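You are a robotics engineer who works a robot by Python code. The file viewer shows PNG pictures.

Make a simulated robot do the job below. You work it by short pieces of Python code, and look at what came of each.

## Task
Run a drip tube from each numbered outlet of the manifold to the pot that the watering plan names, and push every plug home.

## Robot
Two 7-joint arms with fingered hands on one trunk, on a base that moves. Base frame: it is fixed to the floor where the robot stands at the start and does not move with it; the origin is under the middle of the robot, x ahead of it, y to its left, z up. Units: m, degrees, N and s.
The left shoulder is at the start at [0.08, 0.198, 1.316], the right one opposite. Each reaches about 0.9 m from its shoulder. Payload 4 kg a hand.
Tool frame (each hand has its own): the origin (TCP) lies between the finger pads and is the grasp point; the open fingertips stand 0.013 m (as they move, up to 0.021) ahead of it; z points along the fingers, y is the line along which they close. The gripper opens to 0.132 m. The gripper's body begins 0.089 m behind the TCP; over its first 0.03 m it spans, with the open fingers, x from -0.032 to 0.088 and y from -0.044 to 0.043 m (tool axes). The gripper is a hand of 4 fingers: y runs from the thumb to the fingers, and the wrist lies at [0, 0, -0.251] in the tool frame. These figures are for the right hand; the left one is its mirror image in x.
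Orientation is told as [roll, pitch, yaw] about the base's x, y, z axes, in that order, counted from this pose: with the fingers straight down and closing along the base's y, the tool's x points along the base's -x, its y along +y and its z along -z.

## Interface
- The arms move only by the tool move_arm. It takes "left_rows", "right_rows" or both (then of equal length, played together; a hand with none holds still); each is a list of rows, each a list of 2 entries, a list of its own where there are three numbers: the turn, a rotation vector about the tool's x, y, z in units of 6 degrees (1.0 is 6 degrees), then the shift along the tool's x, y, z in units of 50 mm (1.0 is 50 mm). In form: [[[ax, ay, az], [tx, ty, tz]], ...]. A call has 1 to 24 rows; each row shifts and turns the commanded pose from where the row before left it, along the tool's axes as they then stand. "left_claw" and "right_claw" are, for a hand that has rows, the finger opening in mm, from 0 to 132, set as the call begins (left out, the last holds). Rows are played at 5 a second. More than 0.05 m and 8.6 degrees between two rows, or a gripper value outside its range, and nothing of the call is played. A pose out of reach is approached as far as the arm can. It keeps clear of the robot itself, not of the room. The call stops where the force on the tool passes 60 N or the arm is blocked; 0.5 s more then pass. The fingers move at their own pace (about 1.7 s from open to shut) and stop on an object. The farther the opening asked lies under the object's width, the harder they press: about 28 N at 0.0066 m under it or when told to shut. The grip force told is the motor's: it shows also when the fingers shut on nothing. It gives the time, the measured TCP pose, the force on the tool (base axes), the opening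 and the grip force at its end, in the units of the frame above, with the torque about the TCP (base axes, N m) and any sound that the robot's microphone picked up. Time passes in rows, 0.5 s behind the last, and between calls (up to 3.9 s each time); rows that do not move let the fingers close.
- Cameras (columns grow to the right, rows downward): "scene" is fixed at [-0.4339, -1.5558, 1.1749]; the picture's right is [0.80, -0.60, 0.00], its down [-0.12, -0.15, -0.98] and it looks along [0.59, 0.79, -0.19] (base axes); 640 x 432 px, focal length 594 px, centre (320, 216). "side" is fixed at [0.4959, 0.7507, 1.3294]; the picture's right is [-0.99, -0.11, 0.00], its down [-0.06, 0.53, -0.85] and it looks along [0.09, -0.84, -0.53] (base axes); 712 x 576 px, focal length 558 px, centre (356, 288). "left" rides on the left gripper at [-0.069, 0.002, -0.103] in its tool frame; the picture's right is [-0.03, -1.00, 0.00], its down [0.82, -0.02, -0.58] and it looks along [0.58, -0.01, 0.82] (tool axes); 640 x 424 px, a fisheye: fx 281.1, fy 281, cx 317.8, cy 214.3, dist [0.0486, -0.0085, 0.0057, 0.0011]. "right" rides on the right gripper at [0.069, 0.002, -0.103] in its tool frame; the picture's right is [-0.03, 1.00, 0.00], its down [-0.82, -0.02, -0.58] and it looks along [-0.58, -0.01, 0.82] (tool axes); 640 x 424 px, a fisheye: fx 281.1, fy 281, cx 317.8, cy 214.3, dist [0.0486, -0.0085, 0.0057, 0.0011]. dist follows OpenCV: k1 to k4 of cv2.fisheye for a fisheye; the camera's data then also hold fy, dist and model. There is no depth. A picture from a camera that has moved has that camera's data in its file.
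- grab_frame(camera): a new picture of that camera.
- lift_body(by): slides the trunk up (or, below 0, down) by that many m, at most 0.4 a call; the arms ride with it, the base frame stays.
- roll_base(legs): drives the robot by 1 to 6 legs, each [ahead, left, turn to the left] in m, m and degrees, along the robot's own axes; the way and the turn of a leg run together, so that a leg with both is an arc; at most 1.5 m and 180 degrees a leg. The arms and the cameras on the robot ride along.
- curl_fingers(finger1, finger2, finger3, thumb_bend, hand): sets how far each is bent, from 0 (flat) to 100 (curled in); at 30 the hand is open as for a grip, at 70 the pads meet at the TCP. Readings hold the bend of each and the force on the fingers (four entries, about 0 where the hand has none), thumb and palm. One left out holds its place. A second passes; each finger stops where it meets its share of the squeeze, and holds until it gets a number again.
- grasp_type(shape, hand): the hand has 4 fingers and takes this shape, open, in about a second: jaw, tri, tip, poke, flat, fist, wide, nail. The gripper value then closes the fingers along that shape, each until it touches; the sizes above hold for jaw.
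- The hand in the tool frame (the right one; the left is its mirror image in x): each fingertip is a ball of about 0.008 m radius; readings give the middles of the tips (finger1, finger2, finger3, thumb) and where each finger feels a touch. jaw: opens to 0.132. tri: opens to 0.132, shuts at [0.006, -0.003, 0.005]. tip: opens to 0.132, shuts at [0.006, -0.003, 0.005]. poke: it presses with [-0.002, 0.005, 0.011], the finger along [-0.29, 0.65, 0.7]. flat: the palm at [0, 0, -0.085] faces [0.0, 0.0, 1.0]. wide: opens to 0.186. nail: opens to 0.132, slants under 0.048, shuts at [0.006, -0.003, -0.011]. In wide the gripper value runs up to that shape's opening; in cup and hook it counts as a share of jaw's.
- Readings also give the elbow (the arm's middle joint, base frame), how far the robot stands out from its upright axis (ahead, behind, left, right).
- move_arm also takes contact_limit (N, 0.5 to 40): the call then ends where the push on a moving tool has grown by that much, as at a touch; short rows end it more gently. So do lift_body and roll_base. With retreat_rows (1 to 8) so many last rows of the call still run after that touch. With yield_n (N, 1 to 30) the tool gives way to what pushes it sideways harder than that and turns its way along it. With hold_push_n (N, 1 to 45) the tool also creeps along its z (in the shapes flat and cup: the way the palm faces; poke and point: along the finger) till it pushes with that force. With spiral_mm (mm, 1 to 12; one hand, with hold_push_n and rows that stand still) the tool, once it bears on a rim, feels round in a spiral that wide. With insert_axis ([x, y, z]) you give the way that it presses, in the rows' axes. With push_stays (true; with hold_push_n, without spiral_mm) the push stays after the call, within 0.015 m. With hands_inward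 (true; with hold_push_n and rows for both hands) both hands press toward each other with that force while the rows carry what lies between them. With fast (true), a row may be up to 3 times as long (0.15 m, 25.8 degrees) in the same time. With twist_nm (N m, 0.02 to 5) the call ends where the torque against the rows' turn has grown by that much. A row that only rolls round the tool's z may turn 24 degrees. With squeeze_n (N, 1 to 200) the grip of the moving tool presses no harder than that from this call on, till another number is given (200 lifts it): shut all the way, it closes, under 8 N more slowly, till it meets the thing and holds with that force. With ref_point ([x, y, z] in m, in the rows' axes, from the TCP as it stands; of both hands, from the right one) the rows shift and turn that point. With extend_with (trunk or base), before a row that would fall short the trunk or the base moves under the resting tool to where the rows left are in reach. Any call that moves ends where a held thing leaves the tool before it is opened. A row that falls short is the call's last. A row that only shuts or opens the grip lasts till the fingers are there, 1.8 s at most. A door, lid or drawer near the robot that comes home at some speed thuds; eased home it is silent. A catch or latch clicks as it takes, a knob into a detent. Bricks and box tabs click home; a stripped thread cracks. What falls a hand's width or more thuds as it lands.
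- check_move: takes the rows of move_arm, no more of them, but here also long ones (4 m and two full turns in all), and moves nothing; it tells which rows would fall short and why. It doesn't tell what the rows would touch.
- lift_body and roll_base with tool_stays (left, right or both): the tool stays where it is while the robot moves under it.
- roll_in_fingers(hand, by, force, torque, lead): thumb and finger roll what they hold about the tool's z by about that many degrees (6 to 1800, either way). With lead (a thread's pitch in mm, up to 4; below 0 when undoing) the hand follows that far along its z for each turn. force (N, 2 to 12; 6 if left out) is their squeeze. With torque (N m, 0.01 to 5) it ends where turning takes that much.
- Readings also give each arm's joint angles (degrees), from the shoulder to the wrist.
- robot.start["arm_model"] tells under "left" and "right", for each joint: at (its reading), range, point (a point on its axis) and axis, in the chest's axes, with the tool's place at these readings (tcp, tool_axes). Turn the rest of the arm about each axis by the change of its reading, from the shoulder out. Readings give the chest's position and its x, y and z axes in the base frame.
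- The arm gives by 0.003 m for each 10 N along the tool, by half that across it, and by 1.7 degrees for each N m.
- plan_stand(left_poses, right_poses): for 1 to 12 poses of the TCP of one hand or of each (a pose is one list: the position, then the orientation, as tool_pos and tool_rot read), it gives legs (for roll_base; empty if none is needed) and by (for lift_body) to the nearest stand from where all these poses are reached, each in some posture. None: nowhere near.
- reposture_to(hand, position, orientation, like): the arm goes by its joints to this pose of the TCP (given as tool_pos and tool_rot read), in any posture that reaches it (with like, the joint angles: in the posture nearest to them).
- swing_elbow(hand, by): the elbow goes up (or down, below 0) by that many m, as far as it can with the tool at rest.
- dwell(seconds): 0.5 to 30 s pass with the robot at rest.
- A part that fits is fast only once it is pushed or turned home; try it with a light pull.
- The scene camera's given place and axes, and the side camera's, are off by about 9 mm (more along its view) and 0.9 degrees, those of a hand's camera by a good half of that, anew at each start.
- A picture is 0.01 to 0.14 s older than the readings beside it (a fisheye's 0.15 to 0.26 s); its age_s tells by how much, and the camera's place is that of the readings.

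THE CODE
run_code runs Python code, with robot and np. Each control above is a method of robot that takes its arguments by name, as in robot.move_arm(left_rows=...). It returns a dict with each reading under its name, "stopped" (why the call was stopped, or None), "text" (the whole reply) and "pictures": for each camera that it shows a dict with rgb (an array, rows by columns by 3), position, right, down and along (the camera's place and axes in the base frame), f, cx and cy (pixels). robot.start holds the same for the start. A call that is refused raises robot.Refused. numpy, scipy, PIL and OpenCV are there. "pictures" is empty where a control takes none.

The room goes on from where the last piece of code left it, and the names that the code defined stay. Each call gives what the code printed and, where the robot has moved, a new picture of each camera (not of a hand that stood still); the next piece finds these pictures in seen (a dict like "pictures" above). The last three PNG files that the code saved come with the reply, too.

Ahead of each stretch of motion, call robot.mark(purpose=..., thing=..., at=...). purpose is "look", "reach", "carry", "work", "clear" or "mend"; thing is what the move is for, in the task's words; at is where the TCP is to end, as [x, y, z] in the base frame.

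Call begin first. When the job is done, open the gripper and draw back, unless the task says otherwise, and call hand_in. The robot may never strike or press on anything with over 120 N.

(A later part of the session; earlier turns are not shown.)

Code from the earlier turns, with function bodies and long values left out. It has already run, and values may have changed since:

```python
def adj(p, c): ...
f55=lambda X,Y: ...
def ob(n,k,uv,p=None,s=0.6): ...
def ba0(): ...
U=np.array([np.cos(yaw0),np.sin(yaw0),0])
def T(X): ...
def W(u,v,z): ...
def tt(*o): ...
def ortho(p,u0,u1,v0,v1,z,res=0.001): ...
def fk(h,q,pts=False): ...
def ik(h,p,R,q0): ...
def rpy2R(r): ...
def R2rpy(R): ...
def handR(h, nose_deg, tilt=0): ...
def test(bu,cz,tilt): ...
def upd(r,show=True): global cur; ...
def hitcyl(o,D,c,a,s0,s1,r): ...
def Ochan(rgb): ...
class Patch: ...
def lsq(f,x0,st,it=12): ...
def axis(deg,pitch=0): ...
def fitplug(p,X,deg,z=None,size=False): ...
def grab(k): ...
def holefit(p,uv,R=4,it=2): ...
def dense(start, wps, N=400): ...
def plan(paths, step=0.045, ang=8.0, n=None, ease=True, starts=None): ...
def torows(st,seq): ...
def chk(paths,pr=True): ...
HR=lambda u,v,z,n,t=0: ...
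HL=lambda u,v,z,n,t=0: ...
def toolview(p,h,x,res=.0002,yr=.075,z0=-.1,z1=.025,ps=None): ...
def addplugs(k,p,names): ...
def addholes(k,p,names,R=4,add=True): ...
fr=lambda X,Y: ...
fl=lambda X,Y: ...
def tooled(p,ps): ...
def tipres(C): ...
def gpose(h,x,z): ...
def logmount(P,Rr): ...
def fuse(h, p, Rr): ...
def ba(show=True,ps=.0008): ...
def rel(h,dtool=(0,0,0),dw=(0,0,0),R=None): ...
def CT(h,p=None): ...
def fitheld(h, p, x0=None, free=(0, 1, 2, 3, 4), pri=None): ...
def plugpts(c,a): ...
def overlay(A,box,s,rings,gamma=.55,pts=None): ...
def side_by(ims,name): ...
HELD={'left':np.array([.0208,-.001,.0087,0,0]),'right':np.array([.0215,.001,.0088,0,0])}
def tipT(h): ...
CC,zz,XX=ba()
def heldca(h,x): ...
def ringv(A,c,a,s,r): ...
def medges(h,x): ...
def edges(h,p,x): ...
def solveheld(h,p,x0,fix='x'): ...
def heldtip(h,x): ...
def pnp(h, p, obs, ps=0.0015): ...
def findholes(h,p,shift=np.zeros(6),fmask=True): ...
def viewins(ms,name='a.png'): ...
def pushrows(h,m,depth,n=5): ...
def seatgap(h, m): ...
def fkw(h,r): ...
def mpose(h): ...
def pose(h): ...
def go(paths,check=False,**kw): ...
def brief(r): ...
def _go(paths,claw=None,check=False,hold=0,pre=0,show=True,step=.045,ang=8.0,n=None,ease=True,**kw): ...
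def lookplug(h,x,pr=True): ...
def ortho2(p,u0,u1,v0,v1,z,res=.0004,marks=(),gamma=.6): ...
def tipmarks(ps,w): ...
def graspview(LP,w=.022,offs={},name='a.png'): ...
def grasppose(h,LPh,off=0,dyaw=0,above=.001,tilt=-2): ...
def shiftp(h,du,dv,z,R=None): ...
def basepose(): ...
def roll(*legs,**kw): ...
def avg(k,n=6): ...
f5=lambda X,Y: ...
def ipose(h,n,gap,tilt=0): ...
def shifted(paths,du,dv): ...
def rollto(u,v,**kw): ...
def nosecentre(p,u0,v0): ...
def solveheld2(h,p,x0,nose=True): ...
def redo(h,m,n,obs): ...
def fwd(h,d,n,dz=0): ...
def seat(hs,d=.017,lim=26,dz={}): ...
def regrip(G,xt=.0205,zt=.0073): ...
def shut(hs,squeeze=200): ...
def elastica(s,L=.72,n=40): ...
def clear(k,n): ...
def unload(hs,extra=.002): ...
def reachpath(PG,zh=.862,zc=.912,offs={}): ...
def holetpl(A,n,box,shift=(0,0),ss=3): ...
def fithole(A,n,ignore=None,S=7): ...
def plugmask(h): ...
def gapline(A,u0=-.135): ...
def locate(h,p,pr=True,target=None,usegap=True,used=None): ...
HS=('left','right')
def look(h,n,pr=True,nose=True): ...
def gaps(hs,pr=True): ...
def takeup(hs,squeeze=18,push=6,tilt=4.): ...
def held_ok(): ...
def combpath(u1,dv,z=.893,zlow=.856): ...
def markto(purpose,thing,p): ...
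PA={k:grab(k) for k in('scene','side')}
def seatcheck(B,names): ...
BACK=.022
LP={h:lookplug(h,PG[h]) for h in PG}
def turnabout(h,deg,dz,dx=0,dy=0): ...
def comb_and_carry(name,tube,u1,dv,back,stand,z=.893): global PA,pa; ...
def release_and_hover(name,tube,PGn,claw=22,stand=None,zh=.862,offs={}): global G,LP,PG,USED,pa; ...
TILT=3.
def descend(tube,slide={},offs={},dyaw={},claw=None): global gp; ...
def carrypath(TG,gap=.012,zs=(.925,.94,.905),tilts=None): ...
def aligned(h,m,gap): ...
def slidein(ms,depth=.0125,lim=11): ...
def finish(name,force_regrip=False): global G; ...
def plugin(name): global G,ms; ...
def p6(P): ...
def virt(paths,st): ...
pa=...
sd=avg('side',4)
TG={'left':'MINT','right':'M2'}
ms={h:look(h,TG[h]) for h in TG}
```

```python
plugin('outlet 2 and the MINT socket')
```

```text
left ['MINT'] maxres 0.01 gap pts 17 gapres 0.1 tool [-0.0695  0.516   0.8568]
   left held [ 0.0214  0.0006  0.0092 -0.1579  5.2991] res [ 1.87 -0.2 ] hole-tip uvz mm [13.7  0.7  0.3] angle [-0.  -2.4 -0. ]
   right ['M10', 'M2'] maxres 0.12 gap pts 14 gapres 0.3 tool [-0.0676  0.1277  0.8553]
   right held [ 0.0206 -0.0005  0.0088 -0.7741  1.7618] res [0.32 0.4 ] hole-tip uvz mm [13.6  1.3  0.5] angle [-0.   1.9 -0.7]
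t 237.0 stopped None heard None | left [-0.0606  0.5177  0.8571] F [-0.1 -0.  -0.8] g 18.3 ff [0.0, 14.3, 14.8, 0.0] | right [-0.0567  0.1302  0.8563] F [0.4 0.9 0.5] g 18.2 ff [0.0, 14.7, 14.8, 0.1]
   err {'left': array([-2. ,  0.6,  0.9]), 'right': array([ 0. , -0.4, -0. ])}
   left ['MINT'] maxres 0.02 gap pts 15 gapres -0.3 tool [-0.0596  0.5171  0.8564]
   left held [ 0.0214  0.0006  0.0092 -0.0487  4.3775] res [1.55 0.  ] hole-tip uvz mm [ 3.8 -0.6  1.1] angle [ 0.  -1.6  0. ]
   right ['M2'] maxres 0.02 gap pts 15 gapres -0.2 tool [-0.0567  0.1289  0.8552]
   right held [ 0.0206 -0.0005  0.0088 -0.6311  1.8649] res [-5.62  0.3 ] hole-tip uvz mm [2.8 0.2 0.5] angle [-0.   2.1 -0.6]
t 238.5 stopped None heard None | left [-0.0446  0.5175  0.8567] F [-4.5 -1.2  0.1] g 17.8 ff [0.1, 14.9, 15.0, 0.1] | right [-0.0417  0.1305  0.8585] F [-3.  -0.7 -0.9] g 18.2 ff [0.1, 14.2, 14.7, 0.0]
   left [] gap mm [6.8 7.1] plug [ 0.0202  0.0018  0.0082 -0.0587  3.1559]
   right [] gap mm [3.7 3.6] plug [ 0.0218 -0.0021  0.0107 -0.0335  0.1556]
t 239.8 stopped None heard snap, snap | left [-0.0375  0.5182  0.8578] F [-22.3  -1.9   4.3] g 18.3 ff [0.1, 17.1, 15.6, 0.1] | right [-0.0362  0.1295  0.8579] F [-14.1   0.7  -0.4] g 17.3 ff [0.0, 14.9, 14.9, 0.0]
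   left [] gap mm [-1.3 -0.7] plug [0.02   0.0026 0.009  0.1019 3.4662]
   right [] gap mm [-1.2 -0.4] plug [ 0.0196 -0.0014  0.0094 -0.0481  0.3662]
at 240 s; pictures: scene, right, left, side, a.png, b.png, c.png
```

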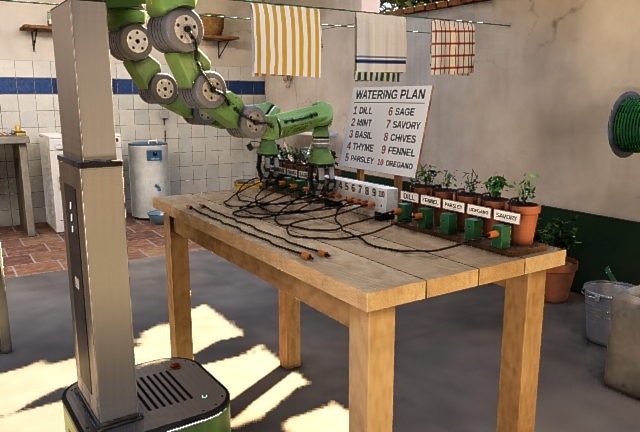

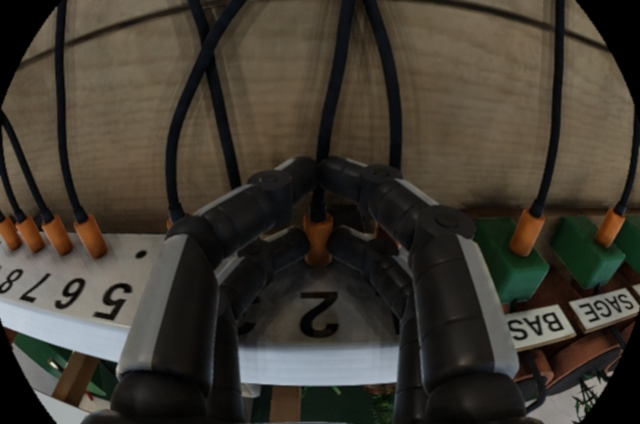

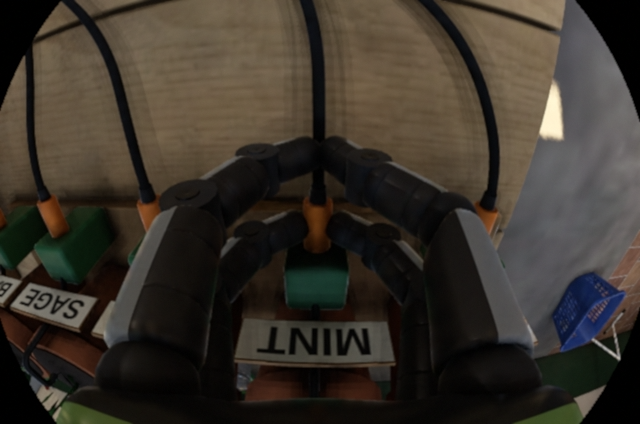

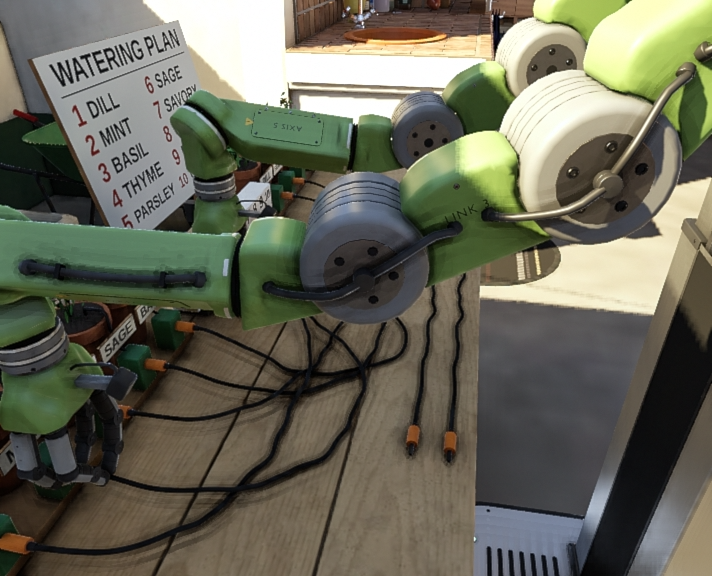

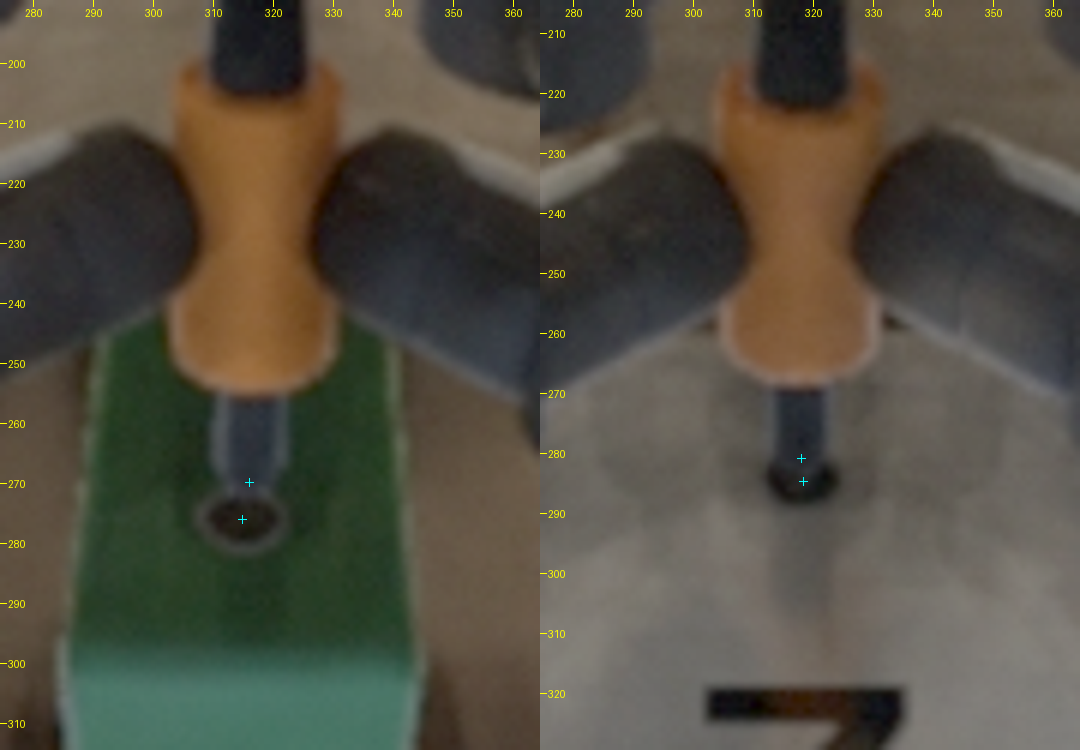

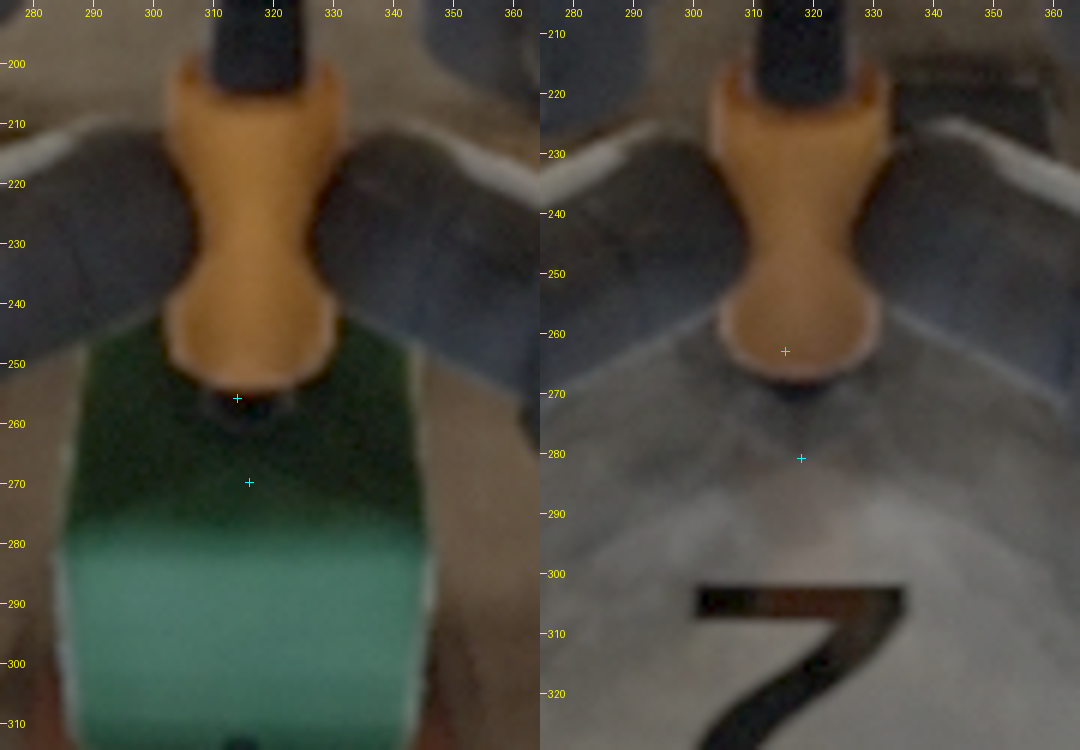

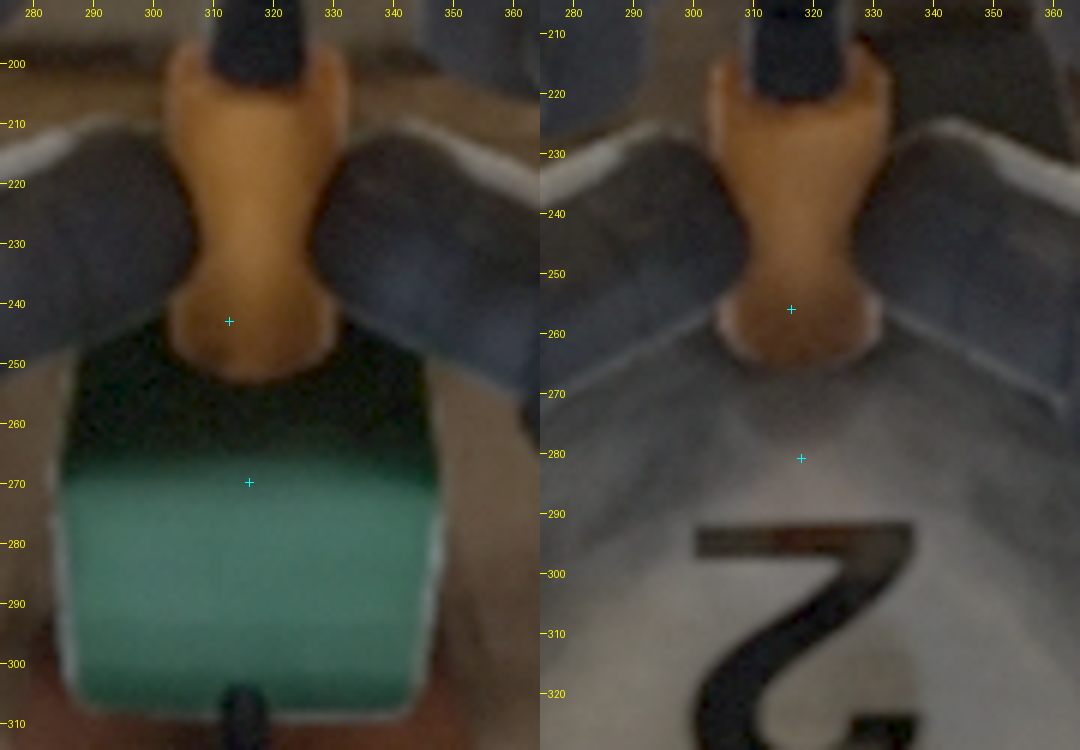

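```python
release_and_hover('outlet 2 and the MINT socket','ninth drip tube',{'left':np.r_[-.3665,.361,90],'right':np.r_[-.3625,-.395,-90]},claw=18,stand=(-.765,-.03))
sd=avg('side',4); ortho2(sd,-.45,.03,-.66,.66,.805,.0009).save('b.png')
```

```text
t 240.7 stopped None heard None | left [-0.037   0.5172  0.8587] F [ 2.  -1.4 -1.7] g 18.2 ff [0.1, 14.8, 13.3, 0.0] | right [-0.0372  0.1297  0.8567] F [2.1 1.1 1.3] g 17.8 ff [0.1, 16.1, 15.0, 0.0]
   left [] gap mm [-1.7 -1.4] plug [ 0.0216  0.0022  0.0101 -0.2107  2.9329]
   right [] gap mm [-0.7 -0.5] plug [ 0.0203 -0.0011  0.0088 -0.1339 -0.257 ]
t 243.2 stopped None heard None | left [-0.0753  0.5185  0.9131] F [ 0.1  0.5 -0.5] g 0.0 ff [0.1, 0.0, 0.1, 0.0] | right [-0.0758  0.1283  0.9155] F [ 1.1  0.5 -0.5] g 0.0 ff [0.1, 0.0, 0.0, 0.0]
   err {'left': array([-3.3,  1.3,  1.1]), 'right': array([-3.6, -1.4,  3.5])}
t 245.7 stopped None heard None | left [-0.2089  0.2671  0.9142] F [ 0.6 -0.2 -0.3] g 0.1 ff [0.0, 0.1, 0.1, 0.0] | right [-0.2104 -0.1225  0.9155] F [-0.4 -0.9  0.4] g 0.0 ff [0.0, 0.0, 0.1, 0.1]
   base (array([-0.7669, -0.0221]), np.float64(1.2557241358213043))
13 rows: every row is in reach
t 249.6 stopped None heard None | left [-0.3661  0.3409  0.8596] F [ 0.1 -0.1 -0.4] g 0.1 ff [0.1, 0.0, 0.0, 0.1] | right [-0.3607 -0.3728  0.8613] F [ 0.  -0.1  0. ] g 0.0 ff [0.1, 0.0, 0.1, 0.0]
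   err {'left': array([ 0.4,  1.9, -2.4]), 'right': array([ 1.8,  0.2, -0.7])}
   left plug [-0.3656  0.3613 89.6697] 0.034 in tool [0.0206 0.0008 0.0543] tool z 0.8607
   right plug [ -0.362   -0.3947 -89.9717] 0.043 in tool [-0.0213 -0.001   0.0556] tool z 0.8618
at 250 s; pictures: scene, right, left, side, a.png, b.png
```

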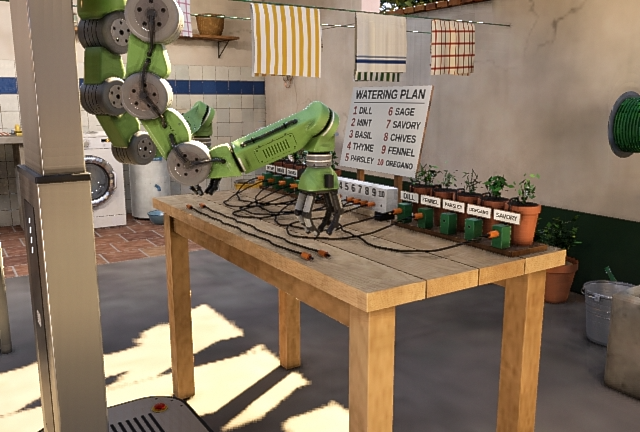

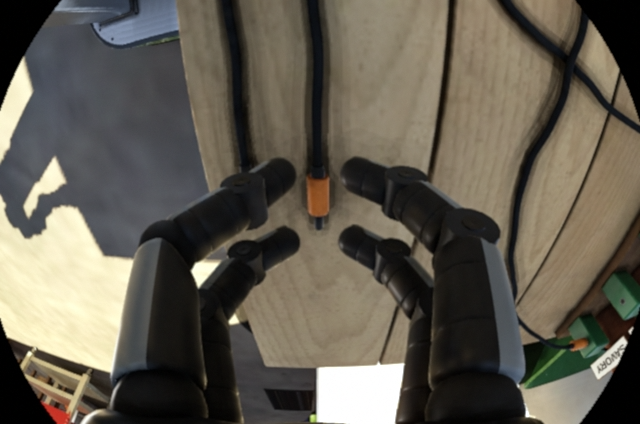

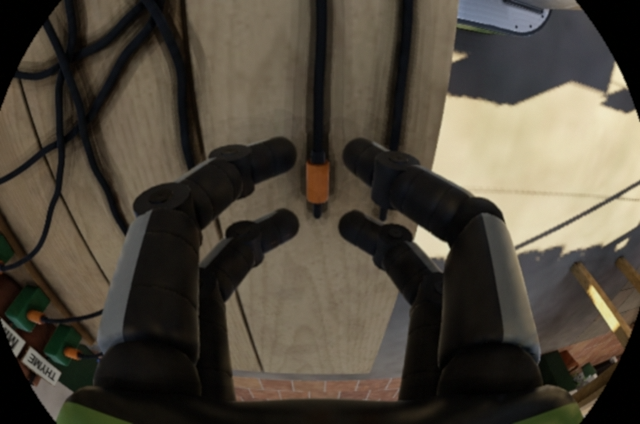

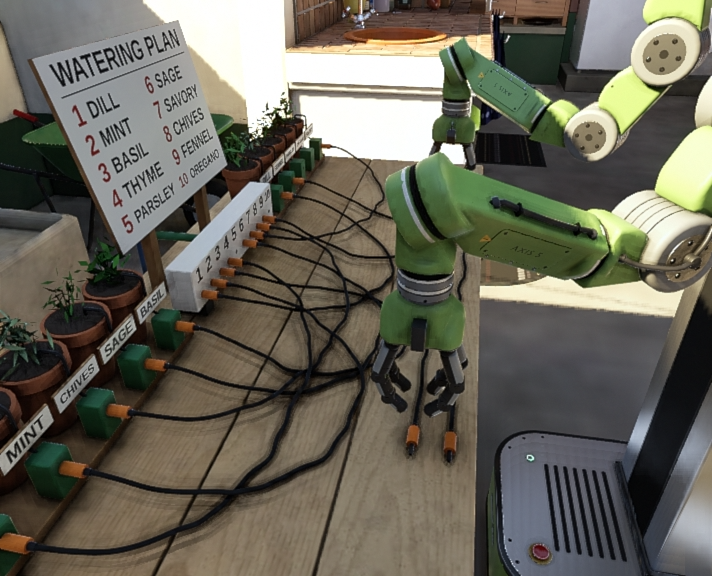

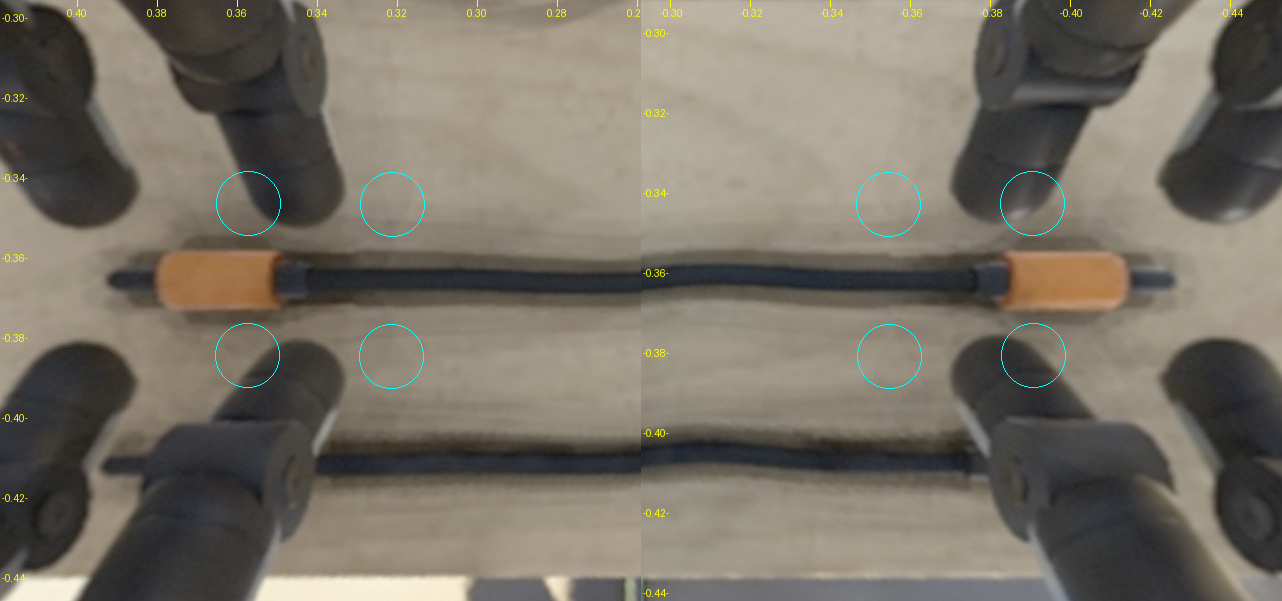

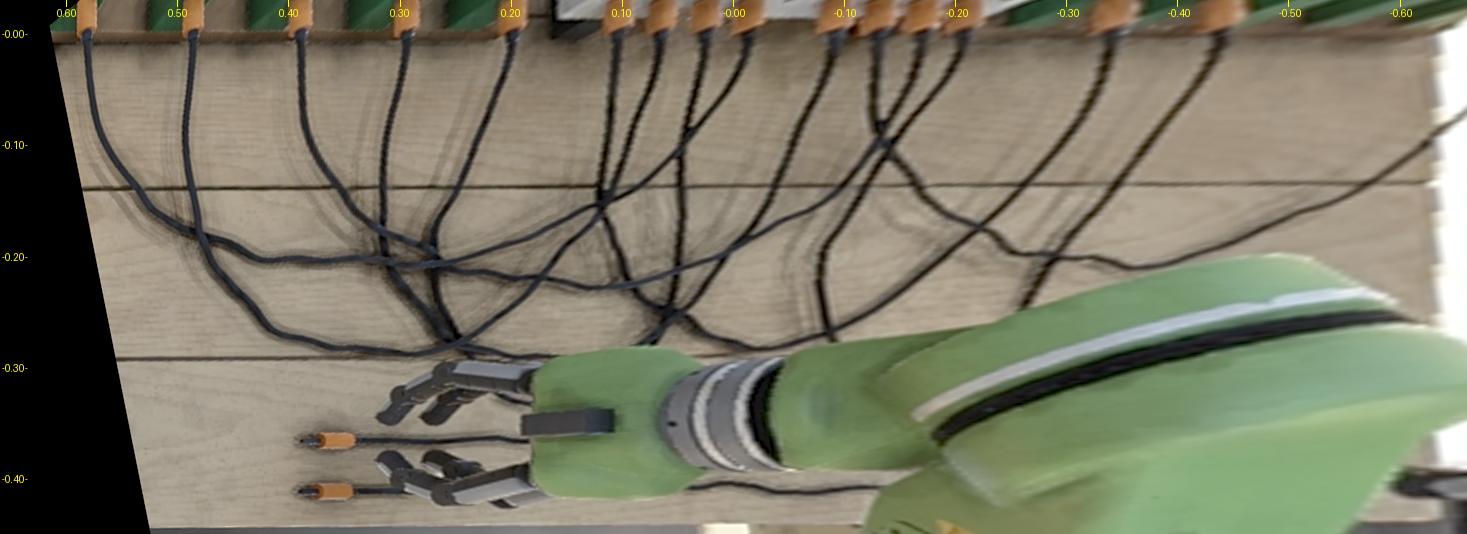

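```python
TG={'left':'M5','right':'PARSLEY'}
r=descend('ninth drip tube',claw={'left':22,'right':22}); assert not r['stopped']
takeup(HS,tilt=TILT)
assert all(.017<HELD[h][0]<.0265 for h in HS)
def lift_and_carry(name,tube,stand,z=.895):
    global pa
    pa={h:[shiftp(h,0,-s*.001,.84),shiftp(h,0,-s*.001,z,handR(h,90*s))] for h,s in(('left',1),('right',-1))}
    r=go(pa,check=True,step=.035); assert r['ok']
    markto('carry',tube+', to '+name,ipose('left',TG['left'],.012)[0])
    r=go(pa,step=.035); assert not r['stopped'] and held_ok()
    r=rollto(*stand); assert not r['stopped'] and held_ok()
    pa=carrypath(TG); r=go(pa,check=True,step=.04); assert r['ok']
    r=go(pa,step=.04,hold=2); assert not r['stopped']
lift_and_carry('outlet 5 and PARSLEY','ninth drip tube',(-.645,-.195))
ms={h:look(h,TG[h]) for h in TG}; viewins(ms)
```

```text
t 250.8 stopped None heard None | left [-0.3658  0.3388  0.8161] F [ 0.  -0.2  0.4] g 0.0 ff [0.1, 0.1, 0.1, 0.1] | right [-0.3631 -0.373   0.818 ] F [-0.4 -0.7  0.2] g 0.1 ff [0.1, 0.0, 0.1, 0.1]
   err {'left': array([ 0. ,  0.7, -2.4]), 'right': array([ 0.4, -0.2,  0.7])}
t 251.9 stopped None heard None | left [-0.3664  0.3382  0.8153] F [-1.5 -1.6  7.8] g 0.0 ff [0.0, 2.5, 4.7, 0.1] | right [-0.3624 -0.3733  0.8159] F [-0.9  1.1  8. ] g 0.1 ff [0.0, 2.3, 5.7, 0.1]
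   left open [ 0.0221  0.0002  0.0085 -0.9275  3.    ] [-0.25  0.31  0.   -0.    1.26]
   right open [ 0.0227 -0.0001  0.0085 -0.5767  3.    ] [-0.31  0.39 -0.   -0.    1.4 ]
t 253.4 stopped None heard None | left [-0.3665  0.3384  0.8157] F [-1.2 -0.2  5. ] g 18.2 ff [0.1, 14.8, 18.0, 0.0] | right [-0.3623 -0.3734  0.816 ] F [-1.5 -0.9  7.7] g 18.2 ff [1.0, 5.3, 4.5, 0.0]
   left shut [ 0.0221 -0.0002  0.0092 -0.4168  3.905 ] [ 0.   -0.    0.    0.    0.72] [None, [0.0188, 0.0062, 0.0057], [0.0194, -0.0082, 0.0065], None]
   right shut [ 0.0227 -0.0007  0.0087 -3.4385  5.6233] [0.   0.   0.   0.   1.01] [[0.0139, 0.0087, 0.0158], [-0.0183, 0.0063, 0.0066], [-0.0189, -0.0073, 0.0047], [0.0134, -0.0085, 0.0164]]
4 rows: every row is in reach
t 255.1 stopped None heard None | left [-0.3662  0.338   0.8914] F [-0.9 -0.4  0.2] g 17.9 ff [0.1, 16.3, 17.1, 0.0] | right [-0.3651 -0.3706  0.8902] F [0.5 1.1 0.1] g 17.8 ff [0.0, 14.9, 14.6, 0.0]
   err {'left': array([ 0.3,  0.6, -3.6]), 'right': array([-2.8,  1.8, -4.8])}
   left held [ 0.0221 -0.0002  0.0091 -0.2137  3.98  ]
   right held [ 0.0227 -0.0006  0.0085 -3.0365  5.0705]
t 257.4 stopped None heard None | left [-0.2465  0.169   0.8911] F [ 0.2 -0.9 -0.1] g 18.2 ff [0.0, 16.3, 17.1, 0.0] | right [-0.2455 -0.5398  0.8891] F [-0.6  0.1 -1.4] g 17.7 ff [0.0, 14.9, 14.6, 0.0]
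   base (array([-0.6475, -0.194 ]), np.float64(1.055724135821304))
   left held [ 0.0221 -0.0002  0.0091 -0.029   4.2435]
   right held [ 0.0227 -0.0007  0.0085 -3.3385  5.0609]
14 rows: every row is in reach
t 261.3 stopped None heard None | left [-0.0671  0.0192  0.8558] F [ 0.3 -0.1  0.7] g 18.2 ff [0.0, 16.2, 17.1, 0.0] | right [-0.0639 -0.4184  0.8575] F [ 0.2  1.  -0.6] g 17.6 ff [0.0, 15.0, 14.6, 0.0]
   err {'left': array([-0.4, -0.9, -0.8]), 'right': array([1.3, 2.7, 0.7])}
   left ['M10', 'M5'] maxres 0.17 gap pts 13 gapres -0.1 tool [-0.0683  0.0183  0.8562]
   left held [ 0.0221 -0.      0.0093  0.4     3.7443] res [0.57 0.3 ] hole-tip uvz mm [13.6  2.2  0.9] angle [-0.  -1.9 -0.4]
   right ['M10', 'PARSLEY'] maxres 0.12 gap pts 26 gapres -0.3 tool [-0.0649 -0.4189  0.8578]
   right held [ 0.0227 -0.0009  0.0095 -2.2967  3.8729] res [ 2.37 -0.4 ] hole-tip uvz mm [11.7 -2.2  0.5] angle [ 0.1  0.9 -2.6]
at 262 s; pictures: scene, right, left, side, a.png
```

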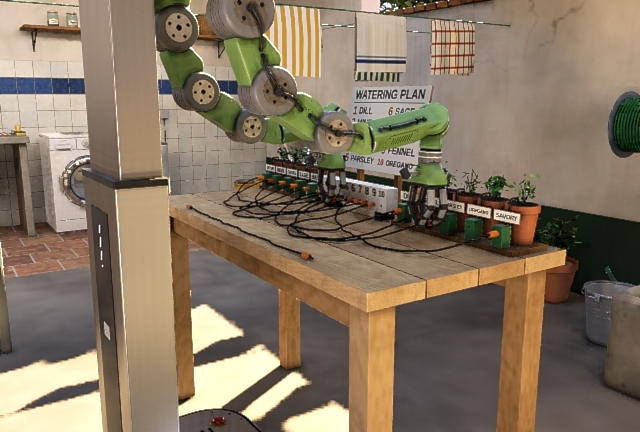

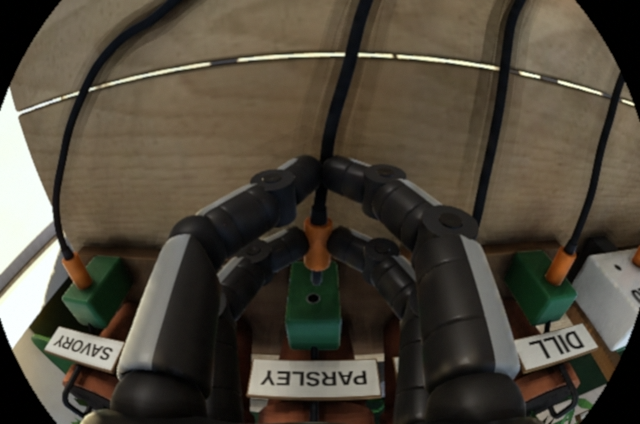

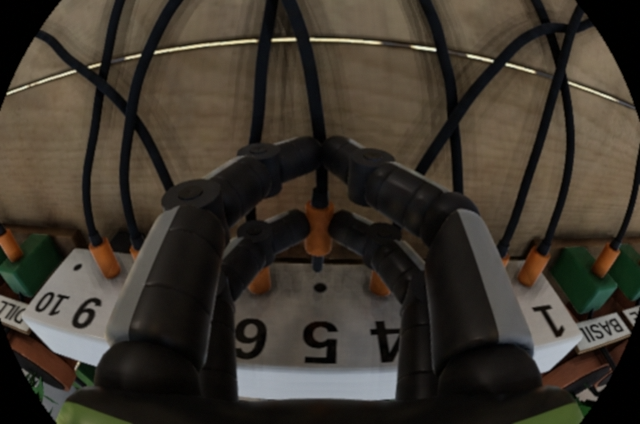

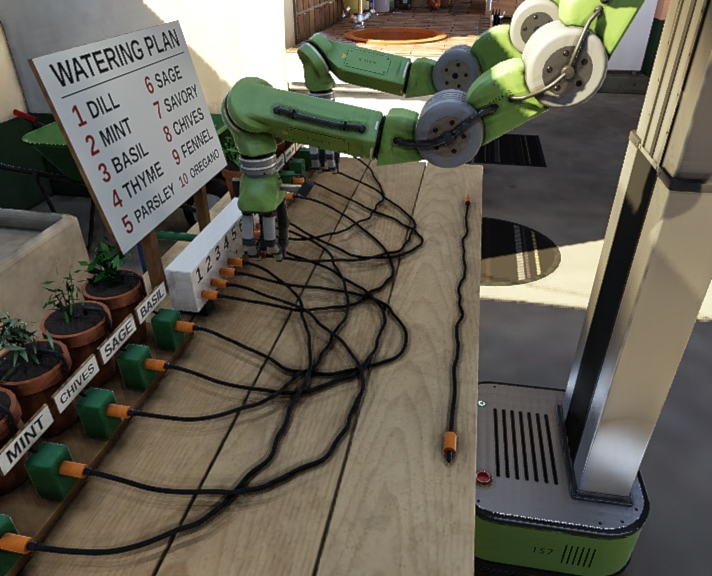

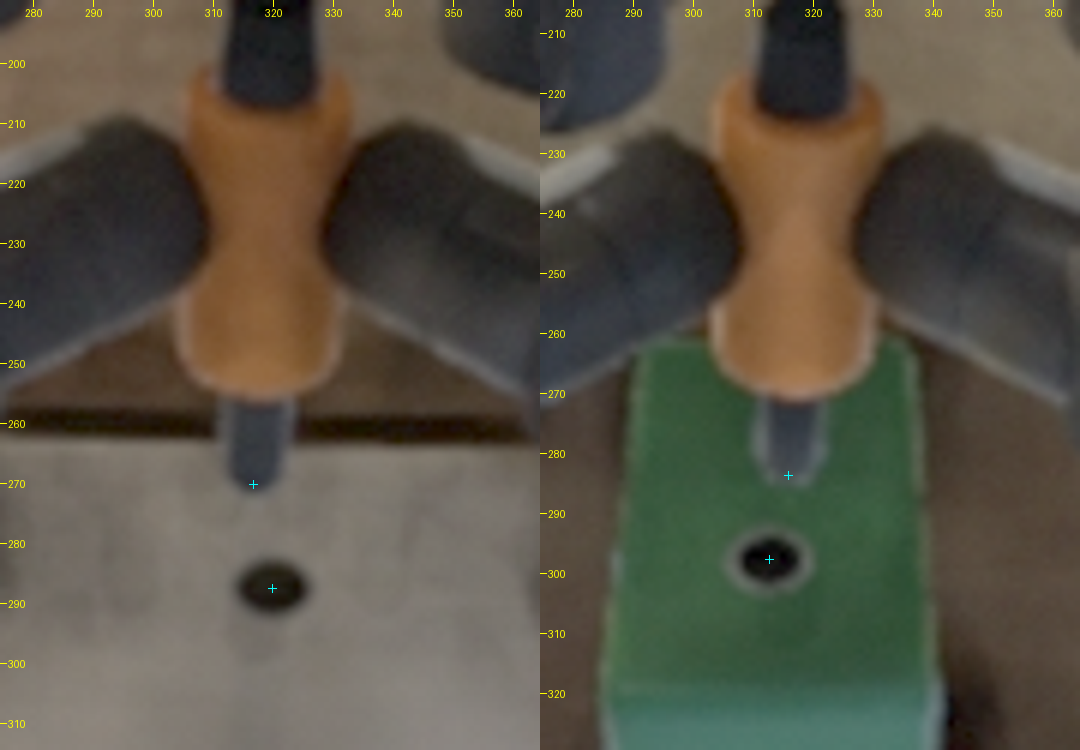

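```python
plugin('outlet 5 and the PARSLEY socket')
```

```text
left ['M10', 'M5'] maxres 0.18 gap pts 14 gapres -0.2 tool [-0.0679  0.0185  0.856 ]
   left held [0.0221 0.     0.0094 0.2864 2.7745] res [-0.13  0.7 ] hole-tip uvz mm [13.1  2.   1.6] angle [-0.  -1.  -0.3]
   right ['M10', 'PARSLEY'] maxres 0.11 gap pts 26 gapres -0.2 tool [-0.0649 -0.4189  0.8578]
   right held [ 0.0227 -0.0011  0.0134 -4.1195 -4.1974] res [ 1.21 -0.3 ] hole-tip uvz mm [12.2 -1.   8.5] angle [ 0.2 -7.1 -4.4]
t 267.0 stopped None heard None | left [-0.0585  0.0215  0.8577] F [-0.1 -0.   0.1] g 17.8 ff [0.0, 16.2, 16.8, 0.0] | right [-0.0557 -0.4251  0.8663] F [-0.6 -0.3 -0.5] g 4.7 ff [0.0, 2.9, 2.5, 0.0]
   err {'left': array([-0.4, -0.5, -0.6]), 'right': array([1.9, 0.8, 1. ])}
   left ['M10', 'M5'] maxres 0.24 gap pts 6 gapres None tool [-0.0586  0.0204  0.8583]
   left held [ 0.0221 -0.0001  0.0094  0.3262  3.0031] res [ 1.36 -0.2 ] hole-tip uvz mm [ 3.9 -0.  -0.7] angle [-0.  -1.2 -0.3]
   right ['M10', 'PARSLEY'] maxres 0.21 gap pts 21 gapres -0.7 tool [-0.0564 -0.4243  0.8658]
   right held [ 0.0227 -0.0012  0.0135 -3.2805 -4.6621] res [-6.82  0.8 ] hole-tip uvz mm [ 3.6 -0.3  0.9] angle [ 0.5 -7.7  1.1]
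t 268.5 stopped None heard None | left [-0.0429  0.0223  0.8585] F [-6.3  0.1  0.2] g 18.1 ff [0.0, 16.4, 16.9, 0.1] | right [-0.0401 -0.4243  0.8644] F [-5.7 -1.4  1.3] g 5.4 ff [0.1, 2.4, 2.8, 0.1]
   left ['M10'] gap mm [5.6 6.4] plug [0.0225 0.0005 0.0105 0.015  2.0886]
   right ['M10'] gap mm [4.2 5. ] plug [ 0.022  -0.0016  0.0153 -4.3957  3.1447]
   regrip ['right']
t 269.8 stopped None heard None | left [-0.0427  0.0224  0.8586] F [-4.9 -0.3 -0.2] g 17.7 ff [0.0, 16.4, 16.6, 0.1] | right [-0.0423 -0.4274  0.8566] F [-0.6 -0.3  0. ] g 0.0 ff [0.0, 0.0, 0.1, 0.0]
   right ['M10'] gap mm [6.6 6.5] plug [ 0.0217  0.0022  0.0083 -4.4079  2.9884]
t 271.1 stopped None heard None | left [-0.0426  0.0224  0.8587] F [-4.  -0.7 -0.1] g 18.0 ff [0.0, 16.4, 16.8, 0.0] | right [-0.0422 -0.4271  0.8568] F [ 0.3 -0.1  0.2] g 28.0 ff [0.1, 4.6, 5.0, 0.0]
t 272.6 stopped None heard snap, snap | left [-0.0348  0.0216  0.8586] F [-21.2  -1.3   0.1] g 18.7 ff [0.1, 16.2, 17.0, 0.0] | right [-0.0344 -0.4258  0.8586] F [-22.2  -0.5   6.3] g 28.4 ff [0.0, 25.0, 26.8, 0.0]
   left ['M10'] gap mm [-0.6  0.1] plug [0.0208 0.0005 0.01   0.3204 2.4276]
   right ['M10'] gap mm [0.7 0.6] plug [ 0.0202  0.0012  0.0085 -4.1455  3.4877]
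at 273 s; pictures: scene, right, left, side, a.png, b.png, c.png
```

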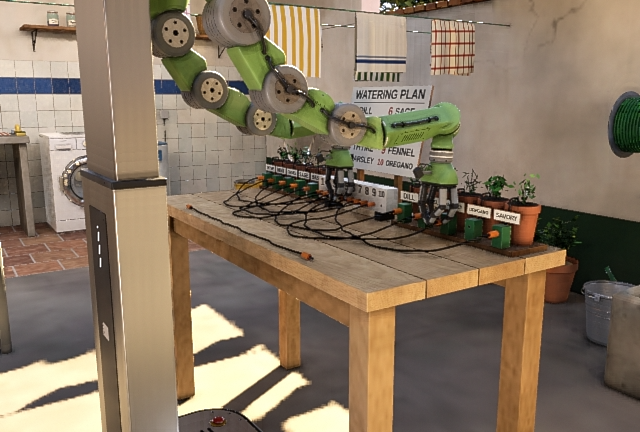

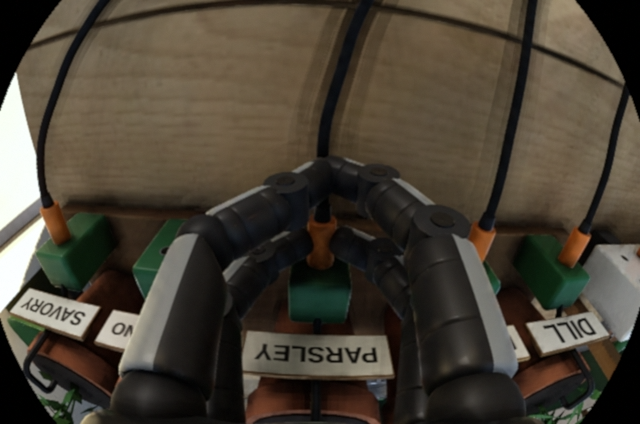

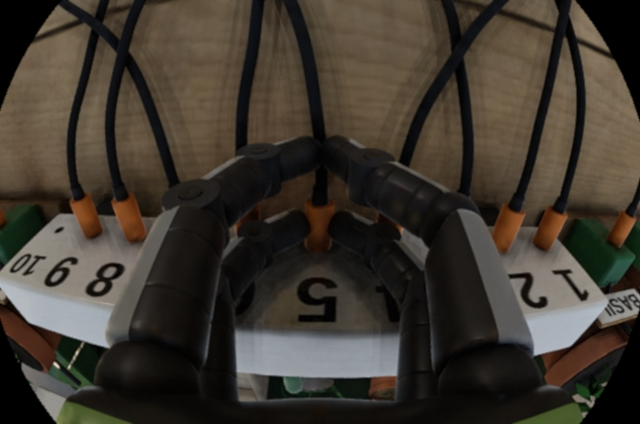

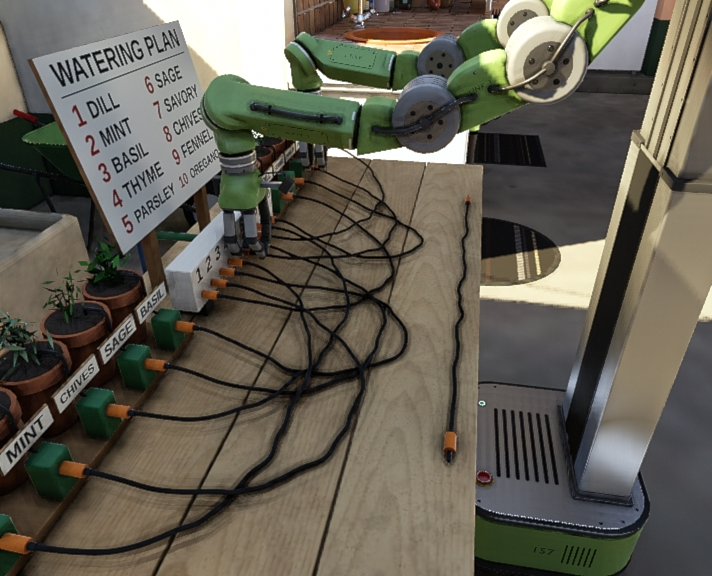

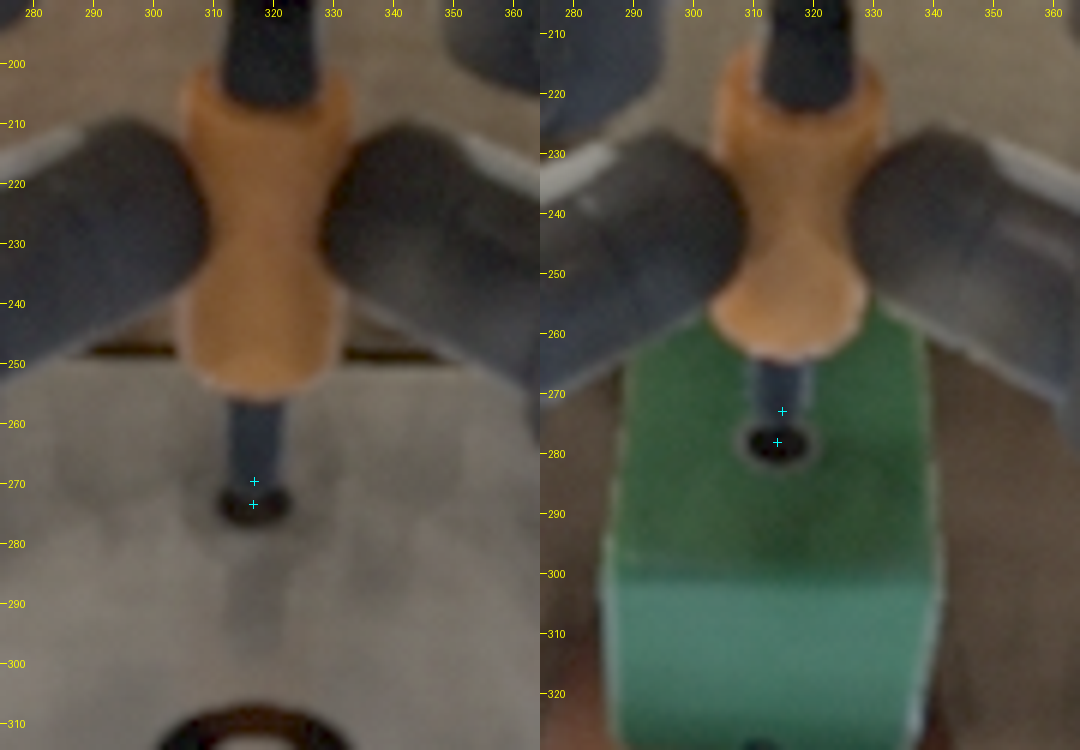

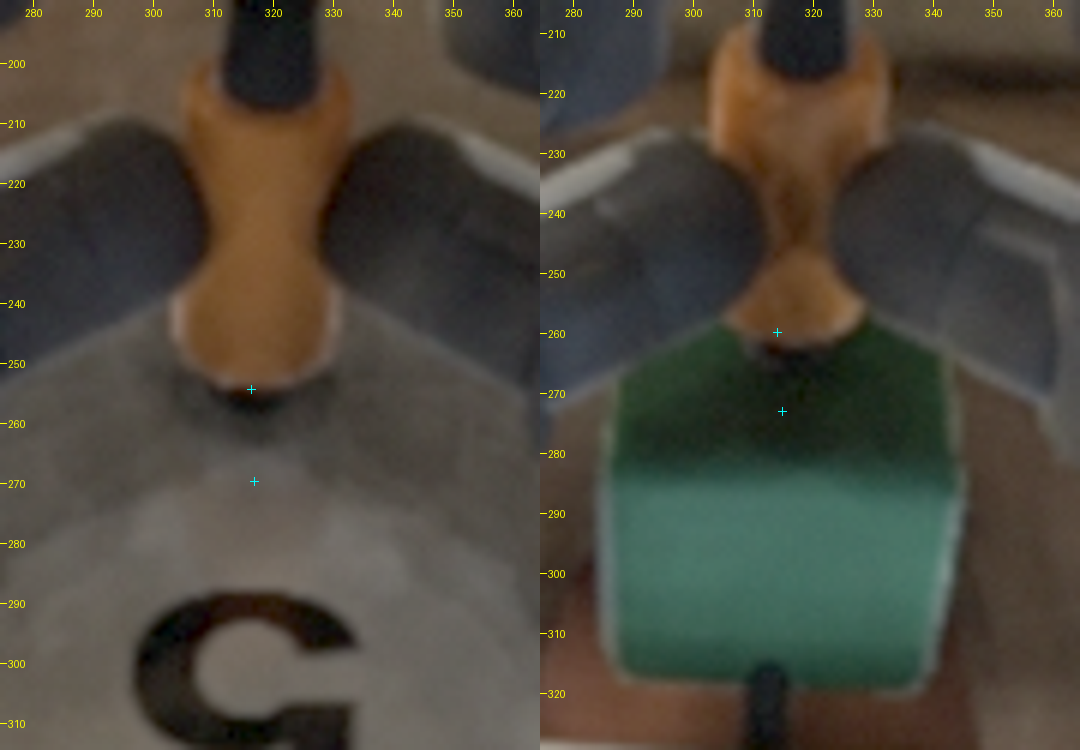

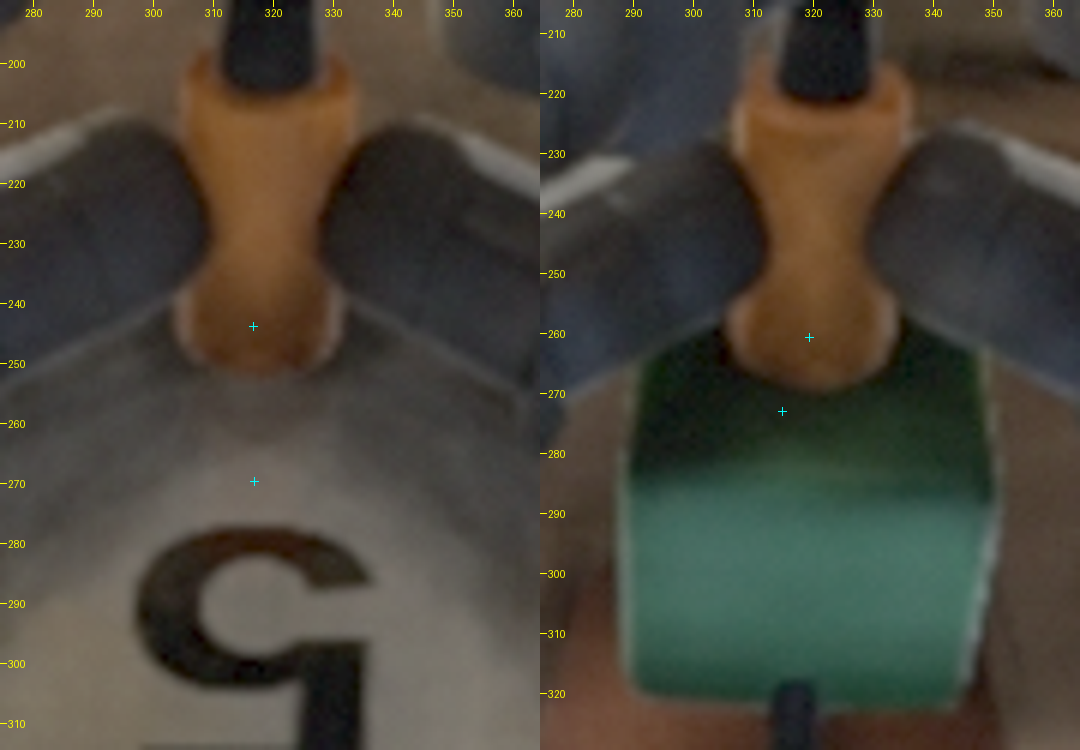

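```python
release_and_hover('outlet 5 and the PARSLEY socket','tenth drip tube',{'left':np.r_[-.4119,.3624,90],'right':np.r_[-.4071,-.3927,-90]},claw=18,stand=(-.81,-.04))
```

```text
t 273.3 stopped None heard None | left [-0.0366  0.0208  0.8591] F [-1.7 -3.1  1.8] g 17.3 ff [0.1, 17.8, 16.2, 0.1] | right [-0.0373 -0.4265  0.8588] F [4.1 1.3 1.4] g 28.3 ff [0.0, 24.8, 24.4, 0.0]
   left ['M10'] gap mm [-0.7 -0.1] plug [0.0215 0.0004 0.01   0.0527 1.8821]
   right ['M10'] gap mm [-0.2 -0.3] plug [ 0.0217  0.0017  0.0094 -4.4545  2.9484]
t 276.6 stopped None heard None | left [-0.0753  0.0218  0.9134] F [-0.4  0.6 -0.5] g 0.2 ff [0.0, 0.0, 0.0, 0.0] | right [-0.0769 -0.4269  0.9134] F [ 0.6 -0.7 -0.5] g 0.1 ff [0.1, 0.0, 0.0, 0.0]
   err {'left': array([-3.8,  1. ,  1.4]), 'right': array([-4.5, -0.5,  1.4])}
t 278.9 stopped None heard None | left [-0.2445  0.1788  0.9136] F [-0.1 -0.5 -0.9] g 0.0 ff [0.0, 0.0, 0.0, 0.0] | right [-0.2442 -0.2698  0.9146] F [ 0.2  0.6 -0.7] g 0.1 ff [0.0, 0.1, 0.0, 0.0]
   base (array([-0.8177, -0.0375]), np.float64(1.4557241358213044))
13 rows: every row is in reach
t 283.1 stopped None heard None | left [-0.4087  0.3427  0.8622] F [-0.6  0.6 -0.1] g 0.2 ff [0.0, 0.1, 0.0, 0.0] | right [-0.4058 -0.3703  0.8592] F [-0.5 -0.1 -0.1] g 0.0 ff [0.0, 0.0, 0.1, 0.1]
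   err {'left': array([3.2, 2.3, 0.2]), 'right': array([ 1.3,  0.4, -2.8])}
   left plug [-0.4106  0.3628 90.2126] 0.025 in tool [ 0.0201 -0.0012  0.0558] tool z 0.862
   right plug [ -0.4071  -0.393  -90.0659] 0.042 in tool [-0.0236 -0.0014  0.0534] tool z 0.8598
at 283 s; pictures: scene, right, left, side, a.png
```

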